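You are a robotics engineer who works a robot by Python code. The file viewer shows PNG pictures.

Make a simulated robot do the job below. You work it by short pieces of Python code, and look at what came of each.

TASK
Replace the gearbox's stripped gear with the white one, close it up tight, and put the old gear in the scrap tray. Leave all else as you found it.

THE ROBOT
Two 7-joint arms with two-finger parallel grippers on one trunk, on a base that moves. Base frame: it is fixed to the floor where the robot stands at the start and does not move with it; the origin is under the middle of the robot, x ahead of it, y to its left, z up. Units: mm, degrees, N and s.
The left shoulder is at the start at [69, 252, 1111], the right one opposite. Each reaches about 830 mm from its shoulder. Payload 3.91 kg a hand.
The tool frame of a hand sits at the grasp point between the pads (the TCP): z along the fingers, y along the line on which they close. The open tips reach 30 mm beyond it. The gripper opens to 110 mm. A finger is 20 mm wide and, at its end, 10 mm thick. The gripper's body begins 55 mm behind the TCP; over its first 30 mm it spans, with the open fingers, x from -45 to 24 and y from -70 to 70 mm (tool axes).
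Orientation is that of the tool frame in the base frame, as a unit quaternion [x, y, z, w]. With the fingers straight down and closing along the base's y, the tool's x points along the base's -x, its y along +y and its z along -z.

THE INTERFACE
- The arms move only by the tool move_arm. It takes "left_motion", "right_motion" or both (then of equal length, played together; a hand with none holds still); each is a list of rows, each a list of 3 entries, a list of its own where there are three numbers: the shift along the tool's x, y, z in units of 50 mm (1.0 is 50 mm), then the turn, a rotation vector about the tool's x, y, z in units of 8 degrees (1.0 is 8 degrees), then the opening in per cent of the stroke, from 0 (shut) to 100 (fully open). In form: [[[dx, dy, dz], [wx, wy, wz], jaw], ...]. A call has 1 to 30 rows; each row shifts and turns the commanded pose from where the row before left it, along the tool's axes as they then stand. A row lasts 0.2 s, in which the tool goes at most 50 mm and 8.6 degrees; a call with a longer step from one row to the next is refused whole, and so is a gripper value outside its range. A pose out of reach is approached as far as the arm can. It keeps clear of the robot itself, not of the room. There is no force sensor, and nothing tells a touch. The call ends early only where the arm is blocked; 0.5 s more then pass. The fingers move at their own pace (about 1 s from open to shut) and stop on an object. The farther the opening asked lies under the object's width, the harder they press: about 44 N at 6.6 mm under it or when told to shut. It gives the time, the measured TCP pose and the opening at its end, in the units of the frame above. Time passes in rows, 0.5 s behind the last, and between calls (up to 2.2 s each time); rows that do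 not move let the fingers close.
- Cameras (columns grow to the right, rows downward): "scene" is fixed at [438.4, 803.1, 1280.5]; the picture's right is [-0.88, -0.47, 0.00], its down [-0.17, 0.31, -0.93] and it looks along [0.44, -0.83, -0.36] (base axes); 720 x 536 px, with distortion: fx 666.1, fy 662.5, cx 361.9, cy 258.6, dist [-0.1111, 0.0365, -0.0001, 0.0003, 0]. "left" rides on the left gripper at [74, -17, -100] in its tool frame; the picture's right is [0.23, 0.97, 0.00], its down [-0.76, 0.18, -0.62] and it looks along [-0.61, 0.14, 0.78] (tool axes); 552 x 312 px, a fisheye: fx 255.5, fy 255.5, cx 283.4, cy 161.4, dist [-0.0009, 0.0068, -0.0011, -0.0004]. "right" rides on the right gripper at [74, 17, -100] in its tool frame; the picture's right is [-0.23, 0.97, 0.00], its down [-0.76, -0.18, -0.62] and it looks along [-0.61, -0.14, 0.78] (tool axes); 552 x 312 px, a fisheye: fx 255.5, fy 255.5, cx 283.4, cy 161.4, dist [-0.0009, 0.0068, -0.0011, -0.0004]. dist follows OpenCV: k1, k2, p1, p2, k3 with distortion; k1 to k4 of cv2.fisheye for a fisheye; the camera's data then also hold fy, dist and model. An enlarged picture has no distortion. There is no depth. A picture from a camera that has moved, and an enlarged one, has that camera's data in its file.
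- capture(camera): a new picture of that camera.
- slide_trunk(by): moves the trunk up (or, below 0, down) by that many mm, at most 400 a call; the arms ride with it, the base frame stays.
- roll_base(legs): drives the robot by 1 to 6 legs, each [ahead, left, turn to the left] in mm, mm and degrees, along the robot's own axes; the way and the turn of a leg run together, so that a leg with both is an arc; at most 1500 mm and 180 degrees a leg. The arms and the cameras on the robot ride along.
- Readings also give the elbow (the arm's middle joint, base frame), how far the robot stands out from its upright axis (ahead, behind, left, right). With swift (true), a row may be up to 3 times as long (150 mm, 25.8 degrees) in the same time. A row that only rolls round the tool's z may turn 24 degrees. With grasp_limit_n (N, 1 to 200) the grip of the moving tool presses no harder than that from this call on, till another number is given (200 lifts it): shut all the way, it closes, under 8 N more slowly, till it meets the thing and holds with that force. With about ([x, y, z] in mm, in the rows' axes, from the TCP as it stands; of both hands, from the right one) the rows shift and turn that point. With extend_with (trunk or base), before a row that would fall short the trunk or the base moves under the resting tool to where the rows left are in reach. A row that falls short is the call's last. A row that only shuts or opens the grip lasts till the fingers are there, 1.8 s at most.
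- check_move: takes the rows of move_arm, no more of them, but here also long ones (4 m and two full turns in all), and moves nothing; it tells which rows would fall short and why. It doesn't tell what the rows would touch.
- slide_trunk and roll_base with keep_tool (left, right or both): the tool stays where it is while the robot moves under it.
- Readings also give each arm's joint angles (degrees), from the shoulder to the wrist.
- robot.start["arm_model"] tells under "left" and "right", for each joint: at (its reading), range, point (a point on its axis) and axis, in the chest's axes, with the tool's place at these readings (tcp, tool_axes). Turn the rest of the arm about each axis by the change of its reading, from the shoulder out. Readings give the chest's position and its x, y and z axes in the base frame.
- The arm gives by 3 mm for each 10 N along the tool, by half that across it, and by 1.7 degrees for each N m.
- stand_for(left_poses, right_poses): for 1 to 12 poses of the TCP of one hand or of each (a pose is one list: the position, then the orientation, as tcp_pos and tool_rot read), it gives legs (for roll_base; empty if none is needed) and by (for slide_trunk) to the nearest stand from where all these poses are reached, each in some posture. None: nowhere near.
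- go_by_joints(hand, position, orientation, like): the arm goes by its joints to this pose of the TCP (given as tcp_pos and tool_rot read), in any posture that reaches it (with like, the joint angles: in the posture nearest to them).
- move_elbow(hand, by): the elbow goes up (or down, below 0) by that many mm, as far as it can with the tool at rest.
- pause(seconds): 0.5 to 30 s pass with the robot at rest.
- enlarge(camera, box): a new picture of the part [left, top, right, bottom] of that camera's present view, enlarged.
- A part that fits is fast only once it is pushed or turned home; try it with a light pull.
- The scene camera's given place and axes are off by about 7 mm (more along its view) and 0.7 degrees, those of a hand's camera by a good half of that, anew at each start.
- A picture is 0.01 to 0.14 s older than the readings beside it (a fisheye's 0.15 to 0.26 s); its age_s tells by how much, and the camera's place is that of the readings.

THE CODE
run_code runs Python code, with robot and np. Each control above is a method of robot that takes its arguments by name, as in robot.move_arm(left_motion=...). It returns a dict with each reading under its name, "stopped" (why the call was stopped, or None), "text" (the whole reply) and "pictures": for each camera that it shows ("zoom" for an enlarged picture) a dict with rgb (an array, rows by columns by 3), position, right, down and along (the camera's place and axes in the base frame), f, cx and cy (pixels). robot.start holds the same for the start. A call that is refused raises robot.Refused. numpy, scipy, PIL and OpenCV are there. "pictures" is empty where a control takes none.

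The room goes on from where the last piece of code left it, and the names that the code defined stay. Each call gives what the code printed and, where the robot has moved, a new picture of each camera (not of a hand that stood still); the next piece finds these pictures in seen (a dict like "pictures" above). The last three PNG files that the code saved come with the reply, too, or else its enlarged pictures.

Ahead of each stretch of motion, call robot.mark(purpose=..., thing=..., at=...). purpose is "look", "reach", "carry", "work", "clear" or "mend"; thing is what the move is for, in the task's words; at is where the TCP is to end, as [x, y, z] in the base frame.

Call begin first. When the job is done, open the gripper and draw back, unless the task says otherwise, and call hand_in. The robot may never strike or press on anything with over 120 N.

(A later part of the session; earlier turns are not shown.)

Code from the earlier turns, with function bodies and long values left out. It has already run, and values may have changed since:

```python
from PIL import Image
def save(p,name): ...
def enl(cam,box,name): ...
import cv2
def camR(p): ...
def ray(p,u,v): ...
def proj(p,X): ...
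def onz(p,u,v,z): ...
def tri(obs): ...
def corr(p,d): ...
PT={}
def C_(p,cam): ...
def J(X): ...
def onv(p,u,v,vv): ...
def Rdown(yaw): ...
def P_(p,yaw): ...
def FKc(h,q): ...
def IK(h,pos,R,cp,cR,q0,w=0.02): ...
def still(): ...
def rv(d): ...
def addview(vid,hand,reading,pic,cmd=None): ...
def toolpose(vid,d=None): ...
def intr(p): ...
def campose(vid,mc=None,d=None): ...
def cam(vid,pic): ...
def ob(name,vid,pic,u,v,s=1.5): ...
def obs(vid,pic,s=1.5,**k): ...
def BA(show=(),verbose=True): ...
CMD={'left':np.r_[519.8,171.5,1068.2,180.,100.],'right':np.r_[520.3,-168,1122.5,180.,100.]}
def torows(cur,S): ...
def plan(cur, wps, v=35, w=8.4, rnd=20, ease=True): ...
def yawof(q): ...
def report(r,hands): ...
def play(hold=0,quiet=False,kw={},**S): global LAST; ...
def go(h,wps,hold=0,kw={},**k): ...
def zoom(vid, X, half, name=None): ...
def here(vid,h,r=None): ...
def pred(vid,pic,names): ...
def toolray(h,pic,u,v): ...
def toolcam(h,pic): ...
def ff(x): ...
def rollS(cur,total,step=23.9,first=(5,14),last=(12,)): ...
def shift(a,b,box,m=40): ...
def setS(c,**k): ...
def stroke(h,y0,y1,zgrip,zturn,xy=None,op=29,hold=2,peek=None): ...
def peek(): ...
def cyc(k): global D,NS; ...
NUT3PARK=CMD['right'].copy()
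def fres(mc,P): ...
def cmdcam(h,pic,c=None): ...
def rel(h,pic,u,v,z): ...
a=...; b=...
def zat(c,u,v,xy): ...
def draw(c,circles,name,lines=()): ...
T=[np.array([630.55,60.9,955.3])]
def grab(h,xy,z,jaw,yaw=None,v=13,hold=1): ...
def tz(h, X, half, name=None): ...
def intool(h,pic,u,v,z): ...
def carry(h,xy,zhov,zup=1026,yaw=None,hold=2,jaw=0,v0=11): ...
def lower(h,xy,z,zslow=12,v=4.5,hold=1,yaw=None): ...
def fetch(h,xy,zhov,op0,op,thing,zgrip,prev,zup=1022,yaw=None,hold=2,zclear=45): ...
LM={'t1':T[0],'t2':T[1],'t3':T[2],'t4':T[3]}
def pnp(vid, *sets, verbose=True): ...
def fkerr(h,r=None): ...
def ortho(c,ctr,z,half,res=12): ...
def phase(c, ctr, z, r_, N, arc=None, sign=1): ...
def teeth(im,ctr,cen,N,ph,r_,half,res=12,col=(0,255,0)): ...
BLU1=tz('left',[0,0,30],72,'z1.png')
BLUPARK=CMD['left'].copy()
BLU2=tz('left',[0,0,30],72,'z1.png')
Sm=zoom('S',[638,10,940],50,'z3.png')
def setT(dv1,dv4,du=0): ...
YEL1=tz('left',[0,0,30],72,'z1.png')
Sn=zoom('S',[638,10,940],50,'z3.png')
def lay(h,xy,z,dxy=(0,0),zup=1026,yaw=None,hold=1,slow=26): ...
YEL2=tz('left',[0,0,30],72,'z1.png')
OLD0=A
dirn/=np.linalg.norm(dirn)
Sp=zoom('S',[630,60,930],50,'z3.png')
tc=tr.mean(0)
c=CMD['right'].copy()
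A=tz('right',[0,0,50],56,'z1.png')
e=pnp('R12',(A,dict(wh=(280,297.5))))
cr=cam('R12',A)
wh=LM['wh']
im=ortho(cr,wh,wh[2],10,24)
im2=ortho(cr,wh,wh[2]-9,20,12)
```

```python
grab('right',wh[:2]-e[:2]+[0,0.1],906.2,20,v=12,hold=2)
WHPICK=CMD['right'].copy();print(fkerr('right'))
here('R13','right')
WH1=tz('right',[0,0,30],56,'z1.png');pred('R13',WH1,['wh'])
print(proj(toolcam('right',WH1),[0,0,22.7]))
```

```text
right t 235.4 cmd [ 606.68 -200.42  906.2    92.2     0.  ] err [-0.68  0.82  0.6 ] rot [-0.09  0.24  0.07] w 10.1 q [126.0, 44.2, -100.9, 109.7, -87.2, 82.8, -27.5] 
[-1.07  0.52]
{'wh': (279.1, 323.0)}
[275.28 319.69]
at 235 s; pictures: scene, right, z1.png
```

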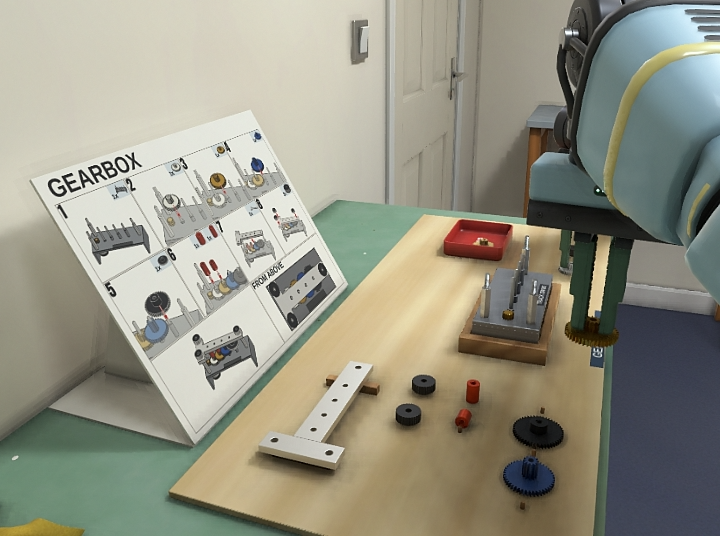

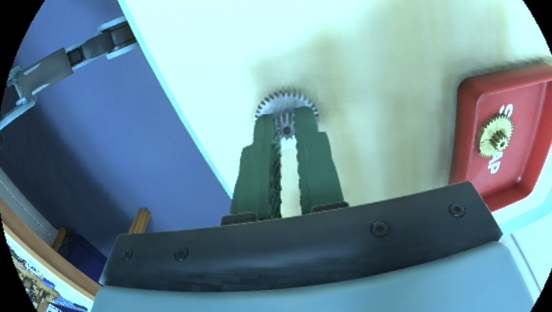

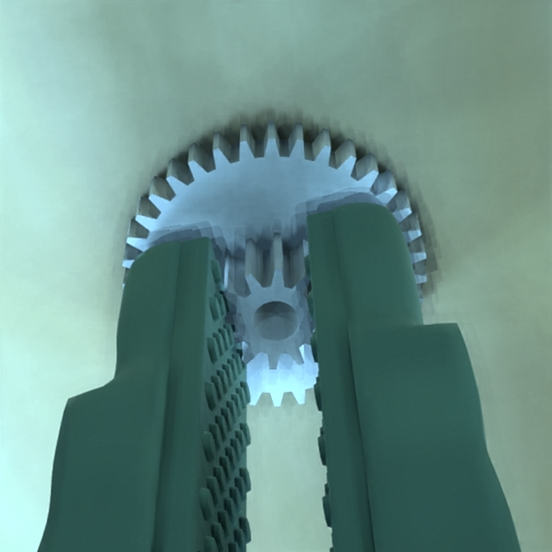

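```python
c=CMD['right'].copy()
robot.mark(purpose='carry',thing='white gear, onto the first shaft',at=[float(T[0][0]),float(T[0][1]),949])
x,y=T[0][:2]-[0.6,0.2]
go('right',[[c[0]+0.3,c[1],c[2]+10,c[3],0,5,2],[c[0],c[1],1024,c[3],0,28,30],[x,y,1024,c[3],0,40,10],[x,y,1002,c[3],0,12,2],[x,y,995,c[3],0,4]],hold=2)
here('R14','right')
A=tz('right',[0,0,45],76,'z1.png');pred('R14',A,['t1e','t2e','s1e','s2e']);print(fkerr('right'))
B=tz('right',[0,0,30],56,'z2.png');print(shift(WH1,B,(245,290,305,350)))
Q=zoom('S',T[0]+[0,0,3],40,'z3.png');pred('S',Q,['t1e','t2e','s1e','s2e'])
```

```text
right t 239.1 cmd [629.58  59.65 995.    92.2    0.  ] err [0.12 1.65 0.  ] rot [-0.09  0.4   0.07] w 10.1 q [131.9, 0.7, -94.4, 75.0, -76.2, 89.5, -18.6] 
{'t1e': (273.0, 317.2), 't2e': (312.3, 423.5), 's1e': (393.8, 146.1), 's2e': (57.6, 257.4)}
[0.17 0.71]
(array([-0.05, -0.04], dtype=float32), 0.65)
{'t1e': (353.2, 287.1), 't2e': (379.9, 218.3), 's1e': (117.0, 253.6), 's2e': (545.2, 306.7)}
at 239 s; pictures: scene, right, z1.png, z2.png, z3.png
```

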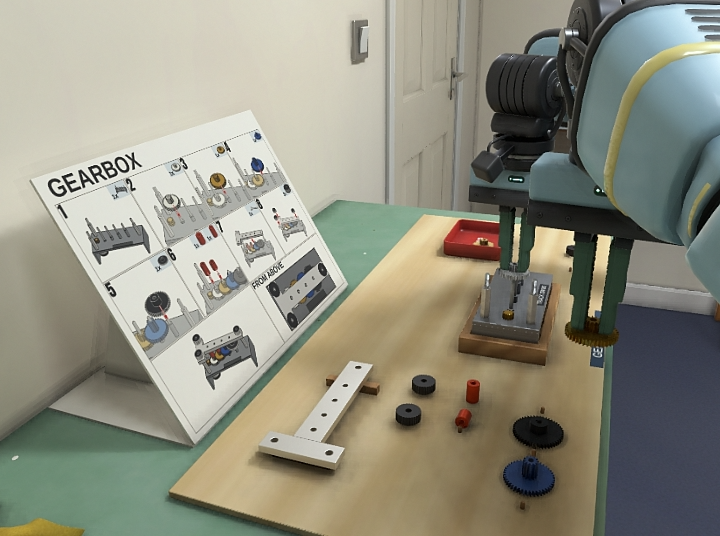

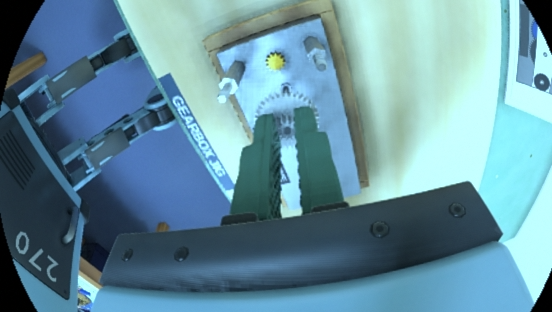

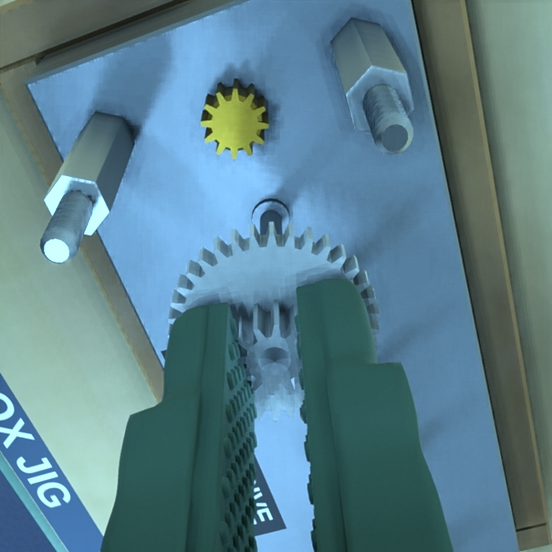

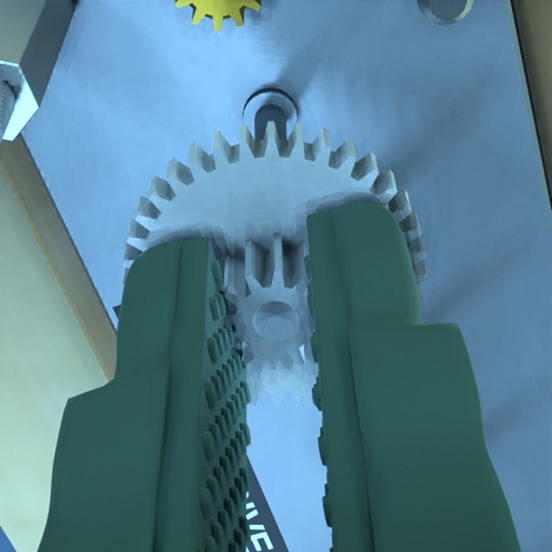

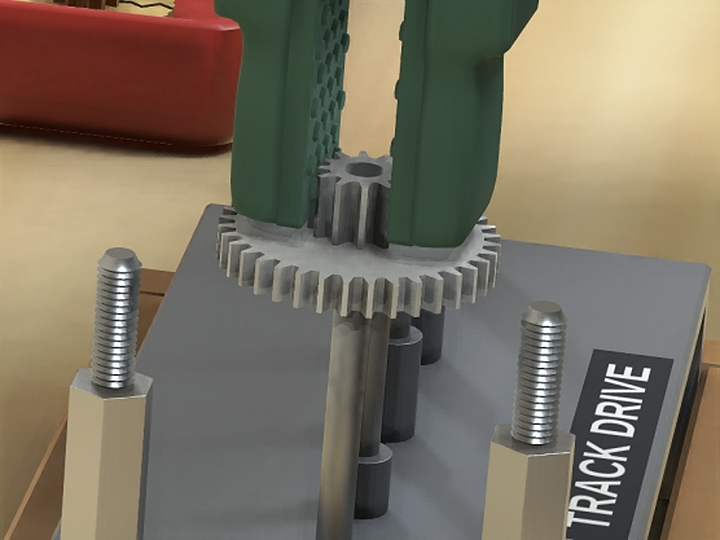

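```python
LM['mp']=onz(cam('R9',OLD0),234,149,917.8);print(LM['mp'],T[0]-24*dirn)
e=pnp('R14',(A,dict(s1=(395,138),s2=(56,250),mp=(235,124))))
tp,tR=toolpose('R14')
X,res=tri([(cam('R14',B),276,320.5),(cam('S',Q),364,170)]);print('bore',X,res,'minus shaft',X-T[0],'in tool',(X-tp)@tR)
print('by tool axis',tp+tR@intool('right',B,276,320.5,22.6)-T[0])
print('collar',onz(cam('R14',A),271.5,218,912.0)-T[0])
cr=cam('R14',B);print('wheel',phase(cr,X,X[2]-9,18,36,(40,150)),'motor',phase(cam('R14',A),LM['mp'],917.8,6,12))
```

```text
[627.31  84.76 917.8 ] [626.82  83.61 954.95]
R14 tool [630.41  60.17 995.15] minus cmd [0.83 0.52 0.15] sd [0.16 0.2  0.46] res [-1.15  1.42  0.59  1.63  0.93 -2.91]
bore [630.17  59.82 972.3 ] [0.19, 0.19] minus shaft [-0.01 -0.03 17.35] in tool [-0.32 -0.14 22.85]
by tool axis [ 0.19  0.23 17.6 ]
collar [  0.33   0.87 -42.95]
wheel (0.91, 0.68) motor (21.5, 0.28)
at 239 s; pictures: none, as the robot has not moved
```

```python
def down(h,z,v=3,dxy=(0,0),hold=0,yaw=None):
    c=CMD[h].copy();yaw=c[3] if yaw is None else yaw
    return go(h,[[c[0]+dxy[0],c[1]+dxy[1],z,yaw,c[4]]],v=v,hold=hold)
down('right',987,dxy=(-0.1,-0.1))
Q2=zoom('S',T[0]+[0,0,3],40,'z3.png');print(shift(Q,Q2,(320,145,395,250),70))
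B2=tz('right',[0,0,30],56,'z2.png');print(shift(B,B2,(245,230,305,350)))
```

```text
right t 240.2 cmd [629.48  59.55 987.    92.2    0.  ] err [ 0.32  0.35 -0.2 ] rot [0.16 0.17 0.23] w 10.1 q [131.3, 1.0, -94.8, 75.7, -76.8, 88.7, -18.3] 
(array([-2.21, 46.26], dtype=float32), 0.97)
(array([ 0.01, -0.05], dtype=float32), 1.0)
at 240 s; pictures: scene, right, z3.png, z2.png
```

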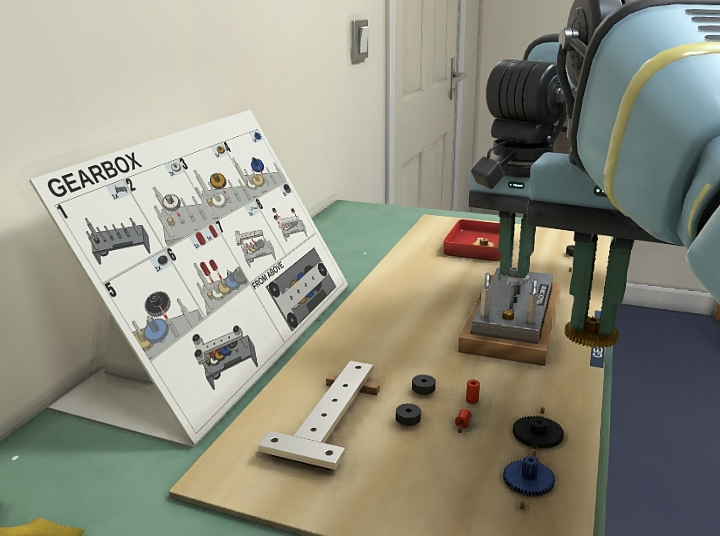

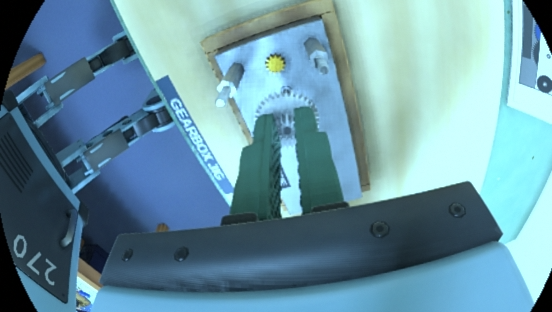

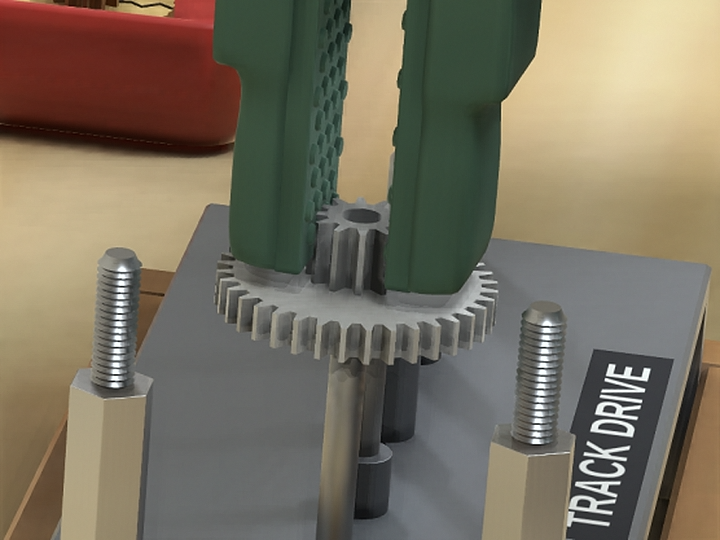

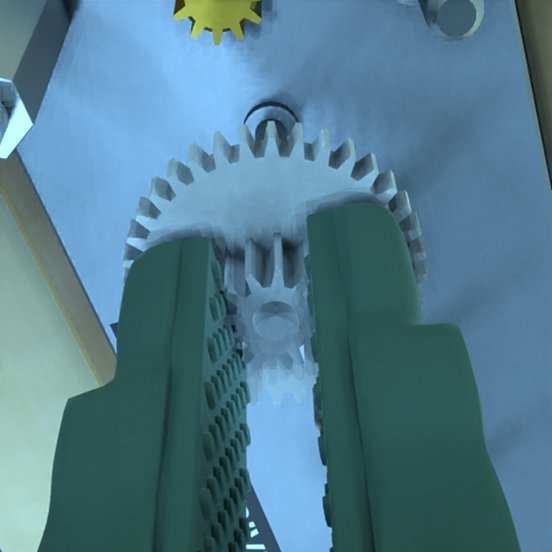

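```python
c=CMD['right'].copy()
go('right',[[c[0],c[1],957,c[3],0,7,2],[c[0],c[1],948.0,c[3],0,2.5]],hold=1)
B3=tz('right',[0,0,30],56,'z2.png');print(shift(B,B3,(245,230,305,290)))
Sq=zoom('S',[630,60,930],50,'z3.png')
print('wheel vs old',shift(Sp,Sq,(235,320,300,395)),'finger',shift(Sp,Sq,(385,180,470,340)),'post',shift(Sp,Sq,(130,100,210,240)))
```

```text
right t 242.3 cmd [629.48  59.55 948.    92.2    0.  ] err [ 0.12 -0.05  0.9 ] rot [-0.08  0.08  0.07] w 10.1 q [127.9, 1.0, -97.0, 76.6, -79.5, 85.6, -17.6] 
(array([-0.27,  0.25], dtype=float32), 0.94)
wheel vs old (array([4.47, 0.31], dtype=float32), 0.83) finger (array([2.04, 1.53], dtype=float32), 0.92) post (array([ 2.2 , -0.89], dtype=float32), 0.97)
at 242 s; pictures: scene, right, z2.png, z3.png
```

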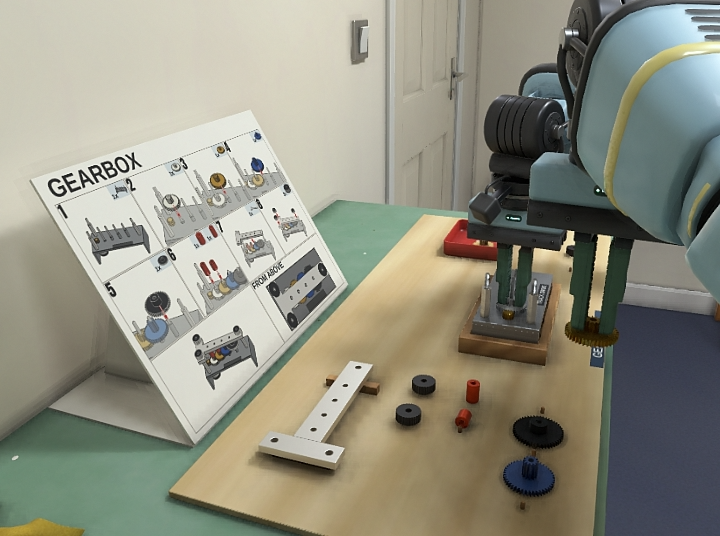

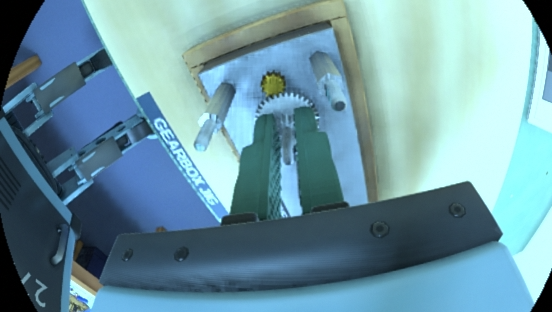

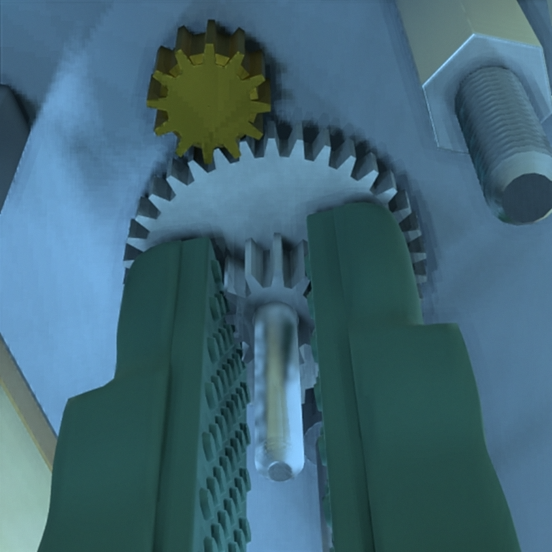

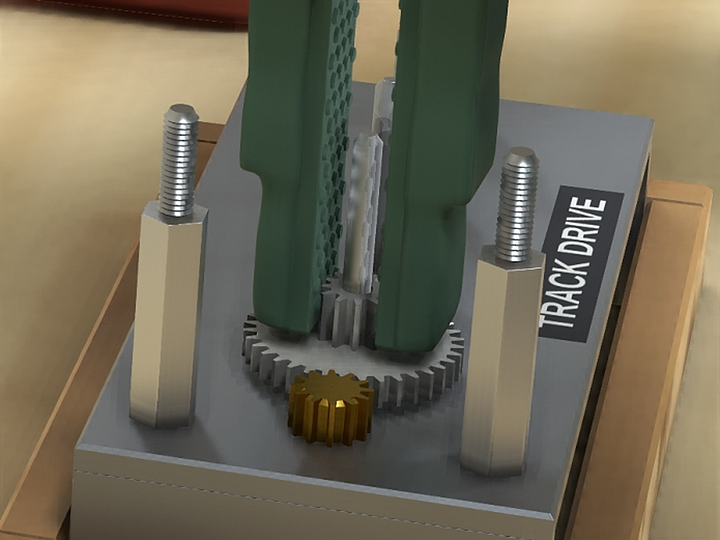

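```python
c=CMD['right'].copy()
robot.mark(purpose='clear',thing='white gear on its shaft',at=[617,-274,950])
play(quiet=True,right=[setS(c,jaw=21)])
go('right',[[c[0],c[1],1022,c[3],21,16,14],[NUT3PARK[0],NUT3PARK[1],1015,180,34,40,40],[NUT3PARK[0],NUT3PARK[1],945,190,34,22]])
Sr=zoom('S',[630,60,930],50,'z3.png')
Ss=zoom('S',[638,10,940],50)
print([shift(Sm,Ss,b) for b in [(305,285,340,310),(370,120,405,150),(115,255,160,290),(452,300,500,335)]])
robot.mark(purpose='carry',thing='yellow gear, onto the second shaft',at=[float(T[1][0]),float(T[1][1]),955])
x,y=T[1][:2]-[1.9,1.0]
go('left',[[x,y,1026,92.2,0,40,12],[x,y,1001,92.2,0,12,2],[x,y,994,92.2,0,4]],hold=2)
here('L20','left')
A=tz('left',[0,0,58],80,'z1.png');pred('L20',A,['t1e','t2e','t3e','s1e','s2e']);print(fkerr('left'))
B=tz('left',[0,0,30],72);print(shift(YEL2,B,(245,285,300,350)))
Q=zoom('S',T[1]+[0,0,3],45,'z2.png');pred('S',Q,['t1e','t2e','s1e','s2e'])
```

```text
right t 247.1 cmd [ 617.3 -274.4  945.   190.    34. ] err [0.4 1.7 2. ] rot [ 0.09  0.24 -0.02] w 37.3 q [124.6, 53.9, -92.0, 107.4, -86.0, 91.4, -136.5] 
[(array([-0.25, 12.43], dtype=float32), 0.81), (array([ 0.44, -0.75], dtype=float32), 0.85), (array([ -2.87, -11.7 ], dtype=float32), 0.7), (array([ 0.52, -1.16], dtype=float32), 0.81)]
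left t 250.2 cmd [631.92  33.11 994.    92.2    0.  ] err [0.18 1.49 1.2 ] rot [ 0.08 -0.08  0.39] w 10.3 q [122.8, 16.3, -83.1, 89.3, 93.8, -98.1, -13.9] 
{'t1e': (303.1, 212.3), 't2e': (280.1, 344.7), 't3e': (260.4, 457.1), 's1e': (533.4, 75.2), 's2e': (140.1, 6.9)}
[0.73 1.03]
(array([ 0.08, -0.04], dtype=float32), 0.59)
{'t1e': (329.8, 348.6), 't2e': (353.5, 287.6), 's1e': (120.6, 318.9), 's2e': (499.9, 365.9)}
at 250 s; pictures: scene, right, left, z3.png, z1.png, z2.png
```

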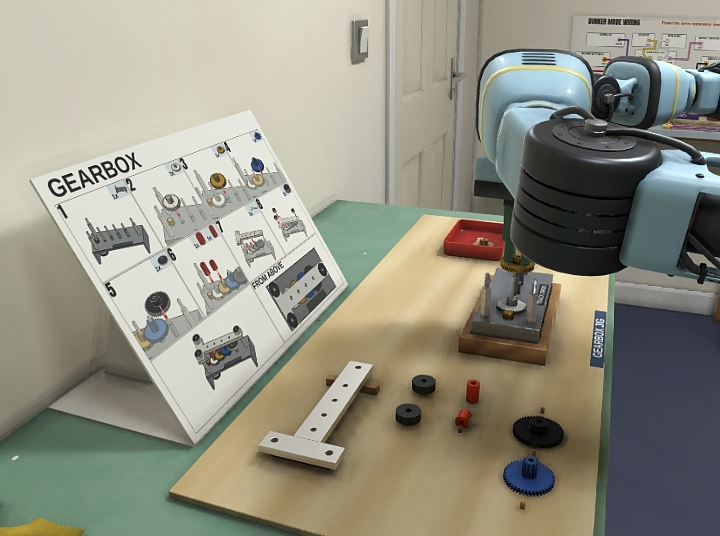

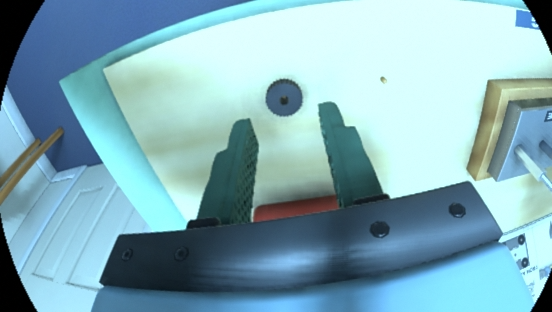

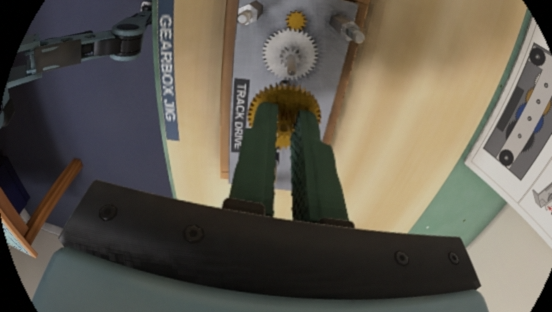

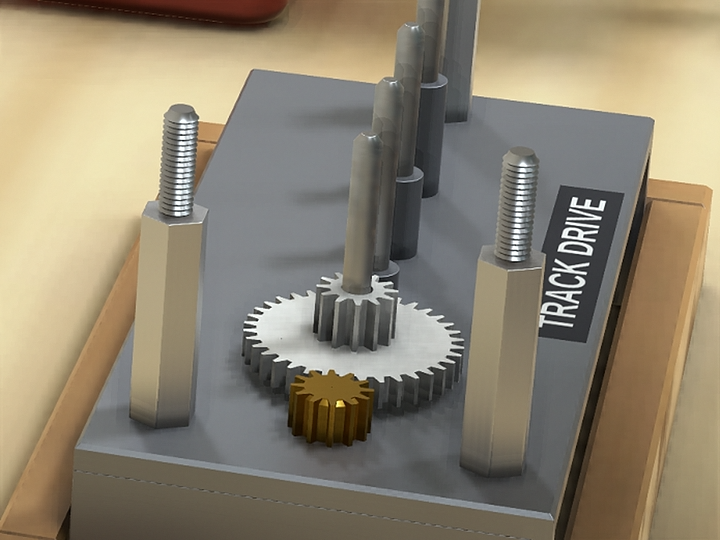

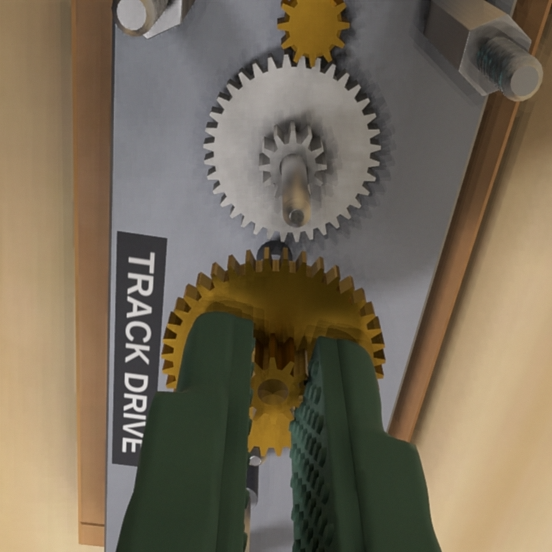

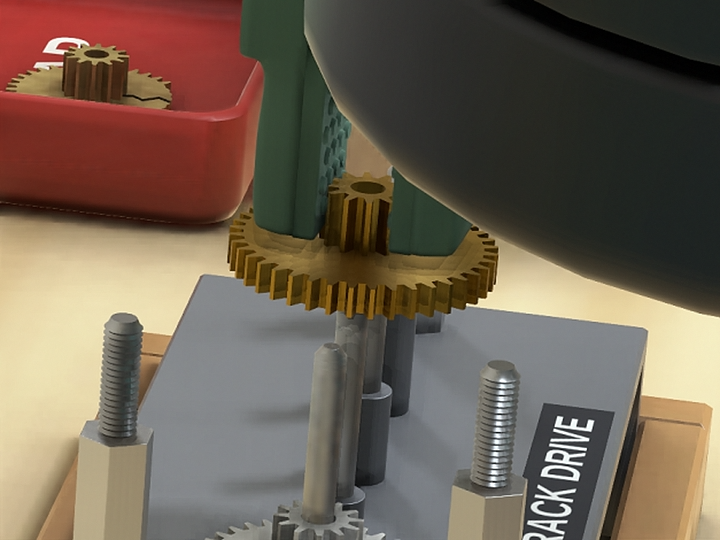

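```python
pnp('L19',(YEL1,dict(t1=(307,231),t2=(274,408))));g0=toolpose('L19')[0]-T[1];print('at pick',g0)
e=pnp('L20',(A,dict(t1=(297,217),t3=(256,460),s1=(526,81),s2=(131,12))))
tp,tR=toolpose('L20');print('now',tp-T[1])
X,res=tri([(cam('L20',A),273.5,391),(cam('S',Q),368,187)]);print('bore',X-T[1],res,'in tool',(X-tp)@tR)
print('by tool',tp+tR@intool('left',A,273.5,391,22.4)-T[1])
cl=cam('L20',A)
print('yellow wheel',phase(cl,T[1],tp[2]-31.4,20,40,(40,160)),'white pinion',phase(cl,T[0],925.9,6,12,(-30,210)),'white wheel',phase(cl,T[0],917,18,36))
```

```text
L19 tool [633.52  34.68 955.59] minus cmd [1.1  0.57 1.3 ] sd [0.16 0.29 0.47] res [ 0.59  0.63  0.23 -0.75]
at pick [-0.3   0.58  0.64]
L20 tool [633.3   34.58 994.9 ] minus cmd [1.38 1.47 0.9 ] sd [0.14 0.13 0.36] res [ 0.11 -0.61 -0.21  0.08 -0.17 -0.65  1.13  0.4 ]
now [-0.52  0.47 39.95]
bore [-0.86  0.7  17.83] [0.33, 0.33] in tool [ 0.23 -0.35 22.13]
by tool [-0.49  0.61 17.55]
yellow wheel (8.92, 0.15) white pinion (18.93, 0.67) white wheel (1.3, 0.66)
at 250 s; pictures: none, as the robot has not moved
```

```python
down('left',986,dxy=(0.45,-0.25),hold=1)
Q2=zoom('S',T[1]+[0,0,3],45,'z3.png');print(shift(Q,Q2,(225,235,400,320),70),proj(cam('S',Q),T[1]-[0,0,8])-proj(cam('S',Q),T[1]))
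B2=tz('left',[0,0,30],72,'z2.png');print(shift(B,B2,(245,250,300,350)))
```

```text
left t 251.4 cmd [632.37  32.86 986.    92.2    0.  ] err [1.63 1.74 0.  ] rot [ 0.08 -0.08  0.39] w 10.3 q [122.0, 16.3, -83.5, 89.3, 93.1, -97.5, -14.0] 
(array([-8.89, 43.59], dtype=float32), 0.92) [-3.81 46.08]
(array([0.02, 0.02], dtype=float32), 1.0)
at 251 s; pictures: scene, left, z3.png, z2.png
```

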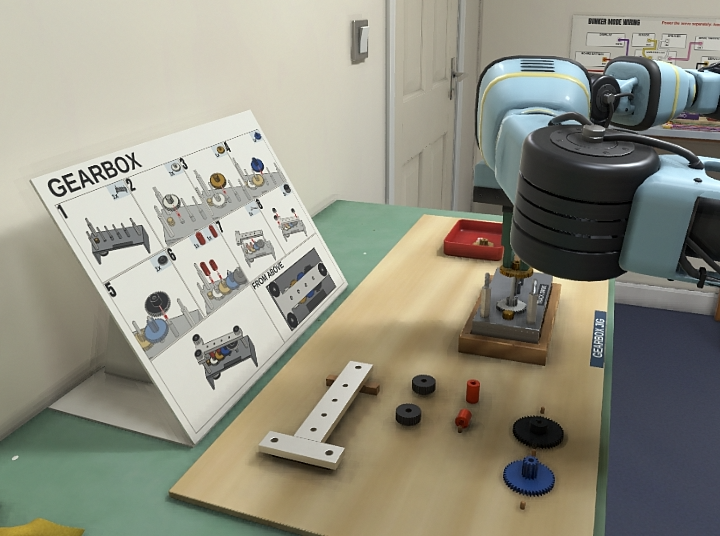

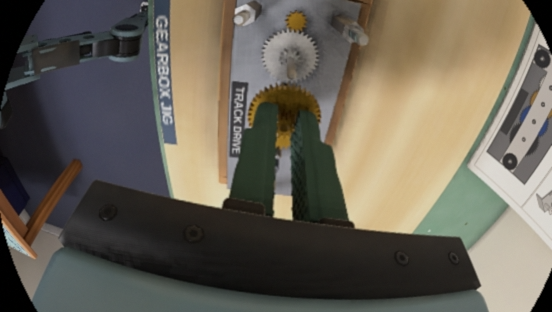

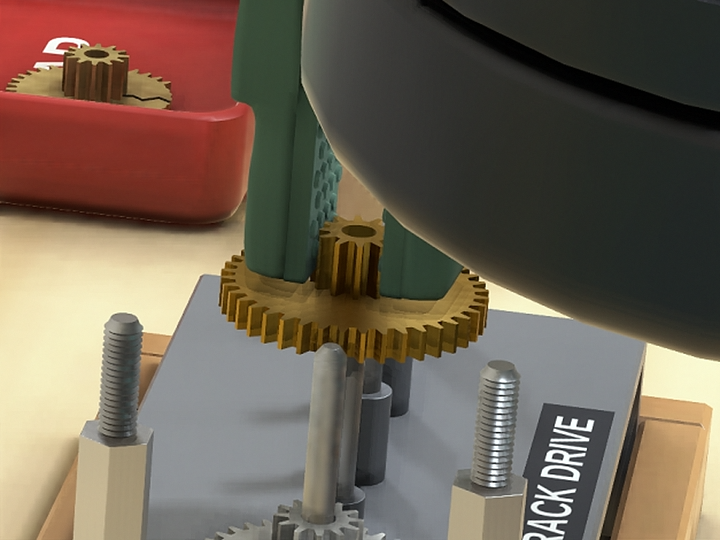

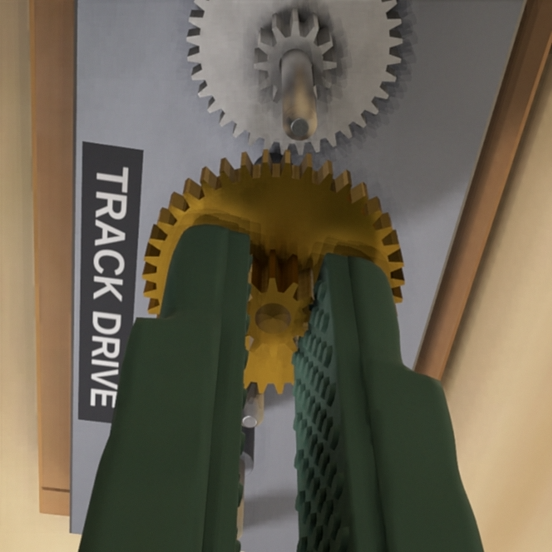

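```python
c=CMD['left'].copy()
go('left',[[c[0],c[1],964,c[3],0,7,2],[c[0],c[1],953.9,c[3],0,2.5]],hold=1)
B3=tz('left',[0,0,30],72,'z2.png');print(shift(B,B3,(245,250,300,300)),'tip1 vs pick',shift(YEL1,B3,(285,205,332,248)),'label',shift(YEL1,B3,(45,205,130,330)))
St=zoom('S',[638,10,940],50,'z3.png')
print('wheel vs pick',shift(Sn,St,(212,385,290,450)),'stud',shift(Sn,St,(115,255,160,290)))
```

```text
left t 253.5 cmd [632.37  32.86 953.9   92.2    0.  ] err [0.43 1.54 0.4 ] rot [ 0.   -0.16  0.39] w 10.3 q [119.0, 16.7, -84.9, 90.4, 90.2, -95.2, -13.7] 
(array([ 0.05, -0.25], dtype=float32), 0.9) tip1 vs pick (array([ 1.35, -1.24], dtype=float32), 0.98) label (array([-0.67,  0.9 ], dtype=float32), 0.99)
wheel vs pick (array([ 0.75, -1.3 ], dtype=float32), 0.93) stud (array([ 0.74, -1.04], dtype=float32), 0.99)
at 254 s; pictures: scene, left, z2.png, z3.png
```

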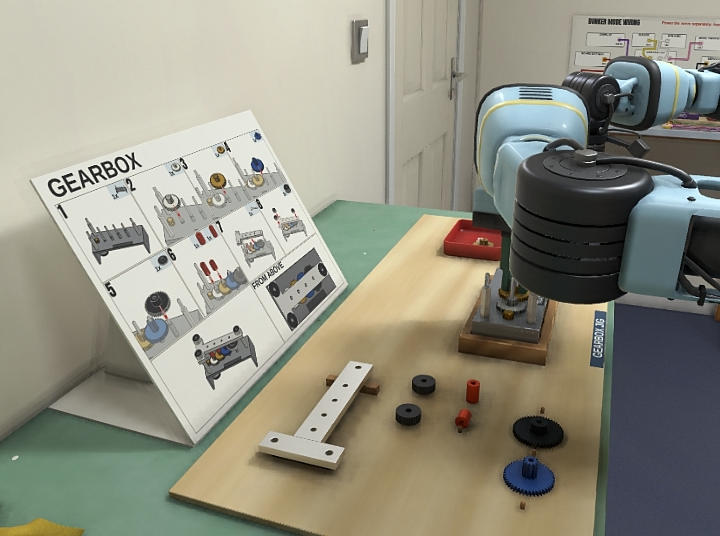

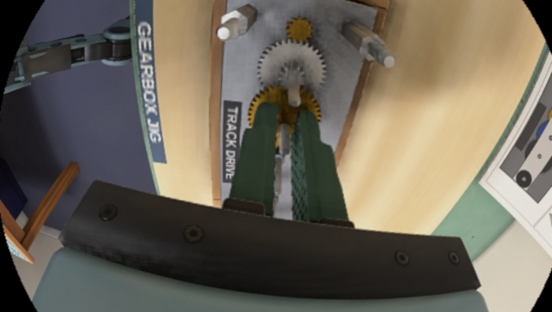

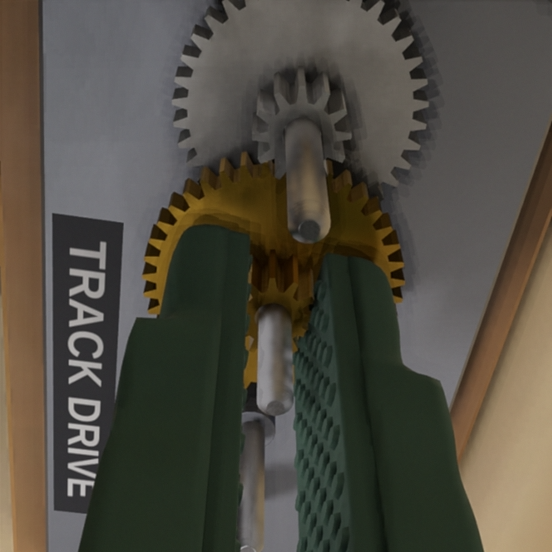

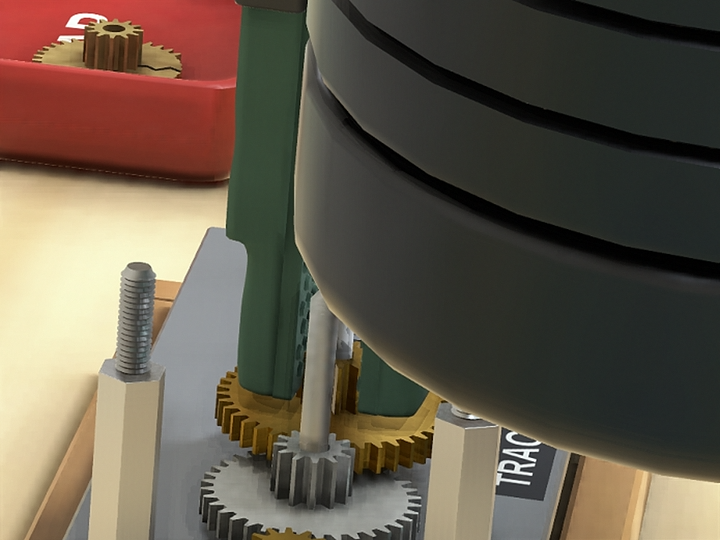

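```python
def back(h,park,op0,op,thing,prev,zup=1022,hold=2):
    c=CMD[h].copy()
    robot.mark(purpose='clear',thing=prev,at=[float(c[0]),float(c[1]),float(zup)])
    play(quiet=True,**{h:[setS(c,jaw=op0)]})
    robot.mark(purpose='reach',thing=thing,at=[float(v) for v in park[:3]])
    x,y,z,yaw=park[:4]
    return go(h,[[c[0],c[1],zup,c[3],op0,17,12],[x,y,zup-6,yaw,op,40,40],[x,y,z+12,yaw,op,24,4],[x,y,z,yaw,op,6]],hold=hold)
back('left',BLUPARK,21,22,'blue gear','yellow gear on its shaft')
B=tz('left',[0,0,30],72,'z1.png');print('peg',shift(BLU2,B,(285,0,345,55)),'gear',shift(BLU2,B,(215,135,340,200)));print(fkerr('left'))
Su=zoom('S',[638,10,940],50,'z3.png')
```

```text
left t 258.2 cmd [533.98 314.84 907.2   91.5   22.  ] err [-0.08  1.36 -0.9 ] rot [-0.16  0.16  0.28] w 23.4 q [111.2, 69.3, -83.9, 125.0, 87.3, -90.7, -32.8] 
peg (array([0.78, 8.26], dtype=float32), 0.97) gear (array([0.87, 8.22], dtype=float32), 0.94)
[-0.22  1.49]
at 258 s; pictures: scene, left, z1.png, z3.png
```

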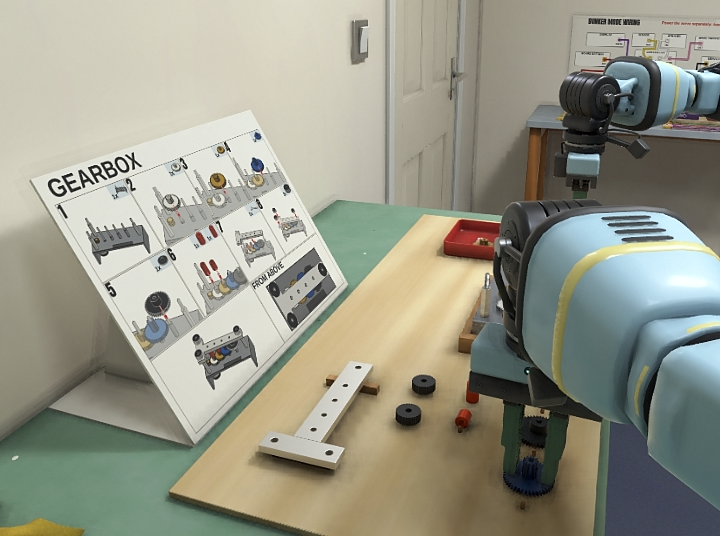

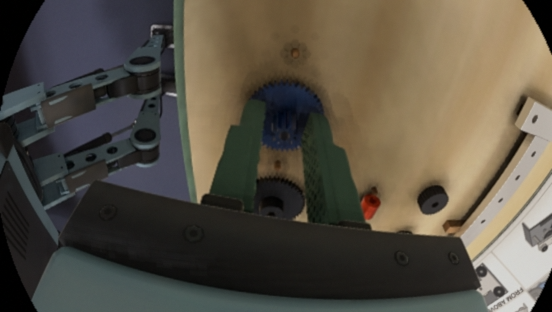

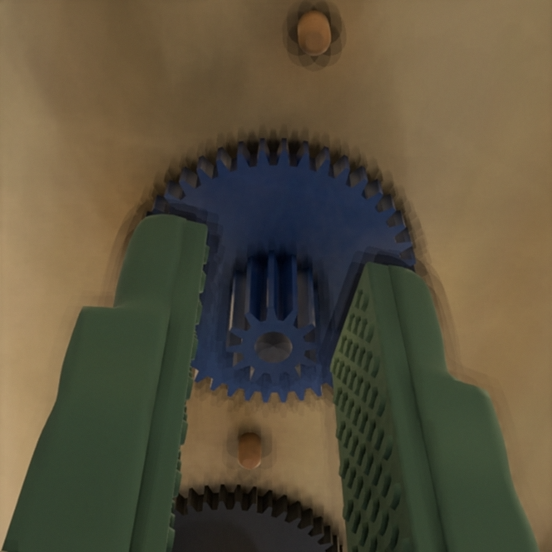

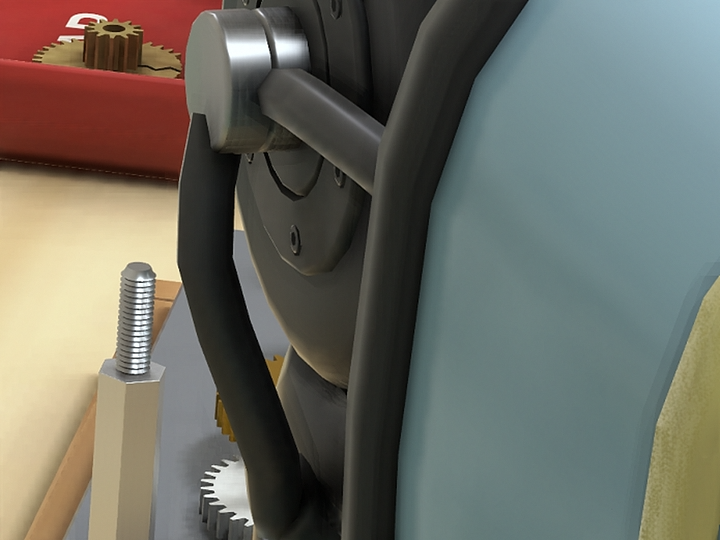

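```python
c=CMD['left'].copy()
play(left=[setS(c,y=c[1]-1.2,jaw=18),setS(c,y=c[1]-1.2,jaw=0)])
robot.mark(purpose='carry',thing='blue gear, onto the third shaft',at=[float(T[2][0]),float(T[2][1]),964])
def bring(h,xy,zhov,yaw=None,zup=1026,hold=2):
    c=CMD[h].copy();yaw=c[3] if yaw is None else yaw
    return go(h,[[c[0],c[1],c[2]+10,c[3],0,6,2],[c[0],c[1],zup,c[3]+(yaw-c[3])*.25,0,28,30],[xy[0],xy[1],zup,yaw,0,40,10],[xy[0],xy[1],zhov+7,yaw,0,12,2],[xy[0],xy[1],zhov,yaw,0,4]],hold=hold)
bring('left',T[2][:2]-[1.7,1.2],995.5)
here('L21','left')
A=tz('left',[0,0,58],80,'z1.png');pred('L21',A,['t1e','t2e','t3e','t4']);print(fkerr('left'))
B=tz('left',[0,0,30],72,'z3.png');print('in hand vs park',shift(BLU2,B,(248,240,305,385)))
Q=zoom('S',T[2]+[0,0,3],45,'z2.png');pred('S',Q,['t1e','t2e','s1e','s2e'])
```

```text
left t 258.9 cmd [533.98 313.64 907.2   91.5    0.  ] err [-0.78  2.26  0.3 ] rot [-0.16  0.16  0.28] w 10.3 q [111.2, 69.1, -83.9, 125.2, 87.3, -90.7, -32.4] 
left t 263.0 cmd [636.04   5.18 995.5   91.5    0.  ] err [1.06 1.42 0.4 ] rot [-0.16  0.16  0.28] w 10.3 q [123.5, 11.6, -83.8, 84.3, 94.1, -97.5, -15.1] 
{'t1e': (324.5, 27.6), 't2e': (298.3, 200.5), 't3e': (276.4, 342.8), 't4': (261.1, 461.9)}
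[1.59 1.59]
in hand vs park (array([ 0.97, -0.31], dtype=float32), 0.8)
{'t1e': (305.5, 408.6), 't2e': (329.3, 347.5), 's1e': (95.6, 378.9), 's2e': (476.2, 426.1)}
at 263 s; pictures: scene, left, z1.png, z3.png, z2.png
```

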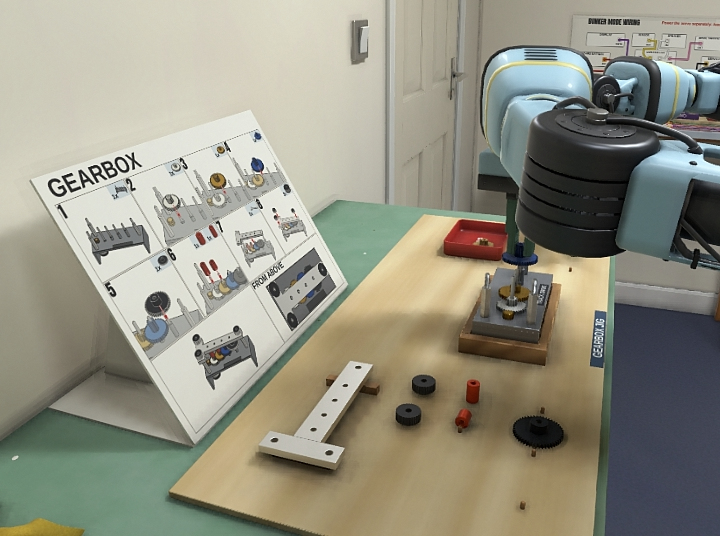

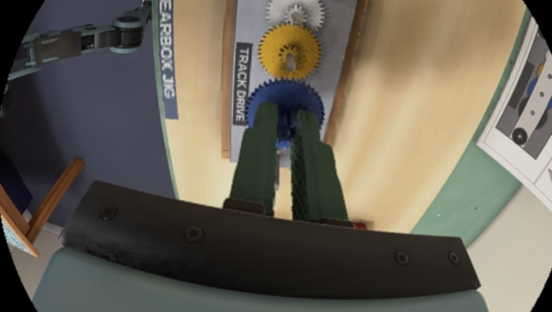

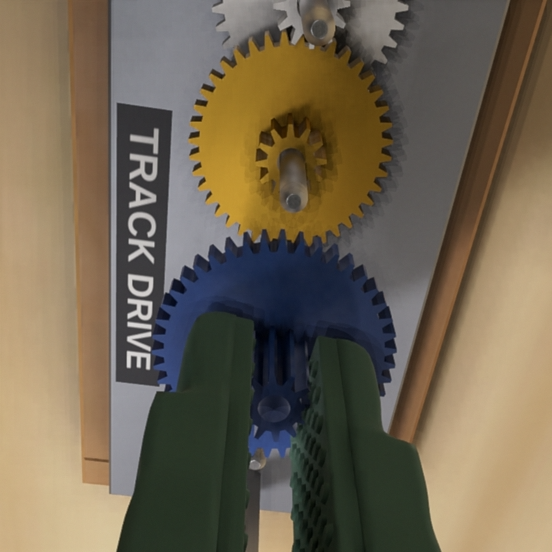

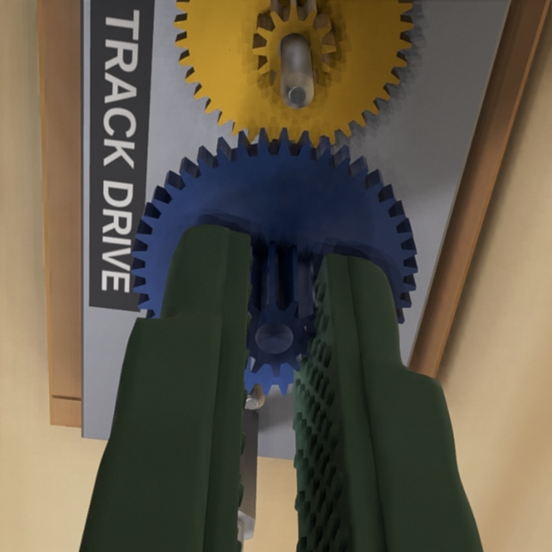

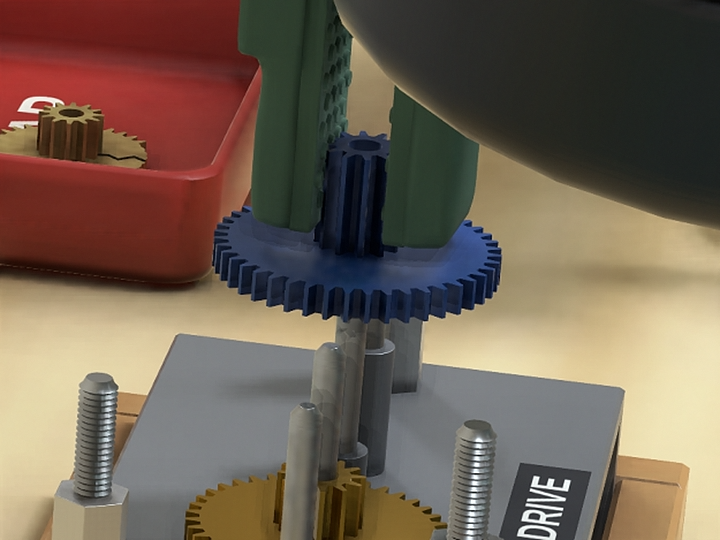

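```python
pnp('L17',(BLU1,dict(t2=(302,181),t3=(273,368),t4=(249,518))));g0=toolpose('L17')[0]-T[2];print('at pick',g0)
e=pnp('L21',(A,dict(t1=(319,28),t2=(292.5,201.5),t4=(257,464,2.5))))
tp,tR=toolpose('L21');print('now',tp-T[2])
X,res=tri([(cam('L21',B),274,337),(cam('S',Q),366,145)]);print('bore',X-T[2],res,'in tool',(X-tp)@tR)
print('by tool',tp+tR@intool('left',B,274,337,16.7)-T[2])
cl=cam('L21',A)
print('blue wheel',phase(cl,np.r_[tp[:2],0],tp[2]-33.0,22,44,(10,60)),phase(cl,np.r_[tp[:2],0],tp[2]-33.0,22,44,(130,170)),'yellow pinion',phase(cl,T[1],933,6,12,(-30,210)),'yellow wheel',phase(cl,T[1],924.1,20,40))
print('wheel in hand vs pick',shift(BLU1,B,(140,190,215,235)),shift(BLU1,B,(340,170,415,250)))
```

```text
L17 tool [637.72   6.86 964.66] minus cmd [1.89 1.38 0.66] sd [0.14 0.26 0.41] res [ 0.64 -0.02 -0.24 -0.17 -0.28  0.18]
at pick [-0.02  0.47  9.71]
L21 tool [638.     6.55 995.37] minus cmd [ 1.96  1.37 -0.13] sd [0.18 0.19 0.51] res [ 0.24  0.82  1.27 -1.15 -1.4  -0.13]
now [ 0.26  0.17 40.42]
bore [-0.24  1.22 25.22] [0.24, 0.24] in tool [ 1.11 -0.42 15.2 ]
by tool [ 0.25  0.35 23.72]
blue wheel (5.04, 0.6) (2.6, 0.7) yellow pinion (18.7, 0.63) yellow wheel (2.67, 0.51)
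wheel in hand vs pick (array([ 10.11, -16.82], dtype=float32), 0.87) (array([ 2.01, -0.84], dtype=float32), 0.85)
at 263 s; pictures: none, as the robot has not moved
```

```python
def tphase(h,pic,z,r_,N,arc,c=(0,0),sign=1): return phase(toolcam(h,pic),np.array([c[0],c[1],0]),z,r_,N,arc,sign)
for nm,p in (('pick',BLU1),('park',BLU2),('now',B)):
    print(nm,[tphase('left',p,33,22,44,a) for a in((-75,-25),(-25,25),(25,75))])
def tortho(h,pic,z,half,res=12):
    n=int(2*half*res);g=(np.arange(n)-n/2+.5)/res
    a,b=np.meshgrid(g,g);P=np.stack([-b,a,np.full_like(a,z)],-1)
    q=proj(toolcam(h,pic),P.reshape(-1,3)).reshape(n,n,2).astype(np.float32)
    im=cv2.remap(np.asarray(pic['rgb']).astype(np.uint8),q[...,0],q[...,1],cv2.INTER_CUBIC)
    return im
a=tortho('left',BLU1,33,26,14)[:300];b=tortho('left',B,33,26,14)[:300]
Image.fromarray(np.clip(np.vstack([a,b])*1.6,0,255).astype(np.uint8)).save('z1.png')
```

```text
Traceback (most recent call last):
  File "code89", line 3, in <module>
    print(nm,[tphase('left',p,33,22,44,a) for a in((-75,-25),(-25,25),(25,75))])
              ~~~~~~^^^^^^^^^^^^^^^^^^^^^
  File "code89", line 1, in tphase
    def tphase(h,pic,z,r_,N,arc,c=(0,0),sign=1): return phase(toolcam(h,pic),np.array([c[0],c[1],0]),z,r_,N,arc,sign)
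                                                        ~~~~~^^^^^^^^^^^^^^^^^^^^^^^^^^^^^^^^^^^^^^^^^^^^^^^^^^^^^^^^
  File "code64", line 12, in phase
    g=np.asarray(c['rgb']).astype(np.float32).sum(2);acc=0;tot=0
                 ~^^^^^^^
KeyError: 'rgb'
at 263 s; pictures: none, as the robot has not moved
```

```python
def tphase(h,pic,z,r_,N,arc,c=(0,0),sign=1): return phase(dict(toolcam(h,pic),rgb=pic['rgb']),np.array([c[0],c[1],0]),z,r_,N,arc,sign)
for nm,p in (('pick',BLU1),('park',BLU2),('now',B)):
    print(nm,[tphase('left',p,33,22,44,a) for a in((-75,-25),(-25,25),(25,75))])
def tortho(h,pic,z,half,res=12):
    n=int(2*half*res);g=(np.arange(n)-n/2+.5)/res
    a,b=np.meshgrid(g,g);P=np.stack([-b,a,np.full_like(a,z)],-1)
    q=proj(toolcam(h,pic),P.reshape(-1,3)).reshape(n,n,2).astype(np.float32)
    return cv2.remap(np.asarray(pic['rgb']).astype(np.uint8),q[...,0],q[...,1],cv2.INTER_CUBIC)
a=tortho('left',BLU1,33,26,14)[:300];b=tortho('left',B,33,26,14)[:300]
Image.fromarray(np.clip(np.vstack([a,b])*1.6,0,255).astype(np.uint8)).save('z1.png')
```

```text
pick [(7.29, 0.68), (4.97, 0.25), (4.97, 0.67)]
park [(7.55, 0.66), (5.15, 0.53), (4.74, 0.67)]
now [(7.61, 0.7), (6.01, 0.5), (4.76, 0.7)]
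at 263 s; pictures: z1.png
```

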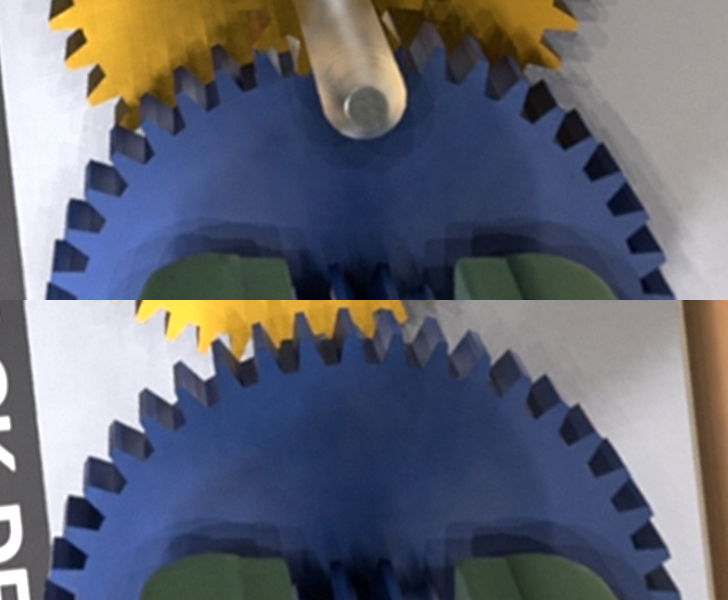

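```python
down('left',987.5,dxy=(-0.2,-0.1),hold=1)
Q2=zoom('S',T[2]+[0,0,3],45,'z3.png');print(shift(Q,Q2,(210,235,400,320),70),proj(cam('S',Q),T[2]-[0,0,8])-proj(cam('S',Q),T[2]))
B2=tz('left',[0,0,30],72);print(shift(B,B2,(248,240,305,360)))
```

```text
left t 264.2 cmd [635.84   5.08 987.5   91.5    0.  ] err [1.26 0.82 1.  ] rot [-0.24  0.08  0.12] w 10.3 q [122.8, 11.8, -84.1, 84.8, 93.5, -96.8, -14.9] 
(array([-1.24, 39.88], dtype=float32), 0.88) [-3.79 45.13]
(array([0.04, 0.04], dtype=float32), 0.98)
at 264 s; pictures: scene, left, z3.png
```

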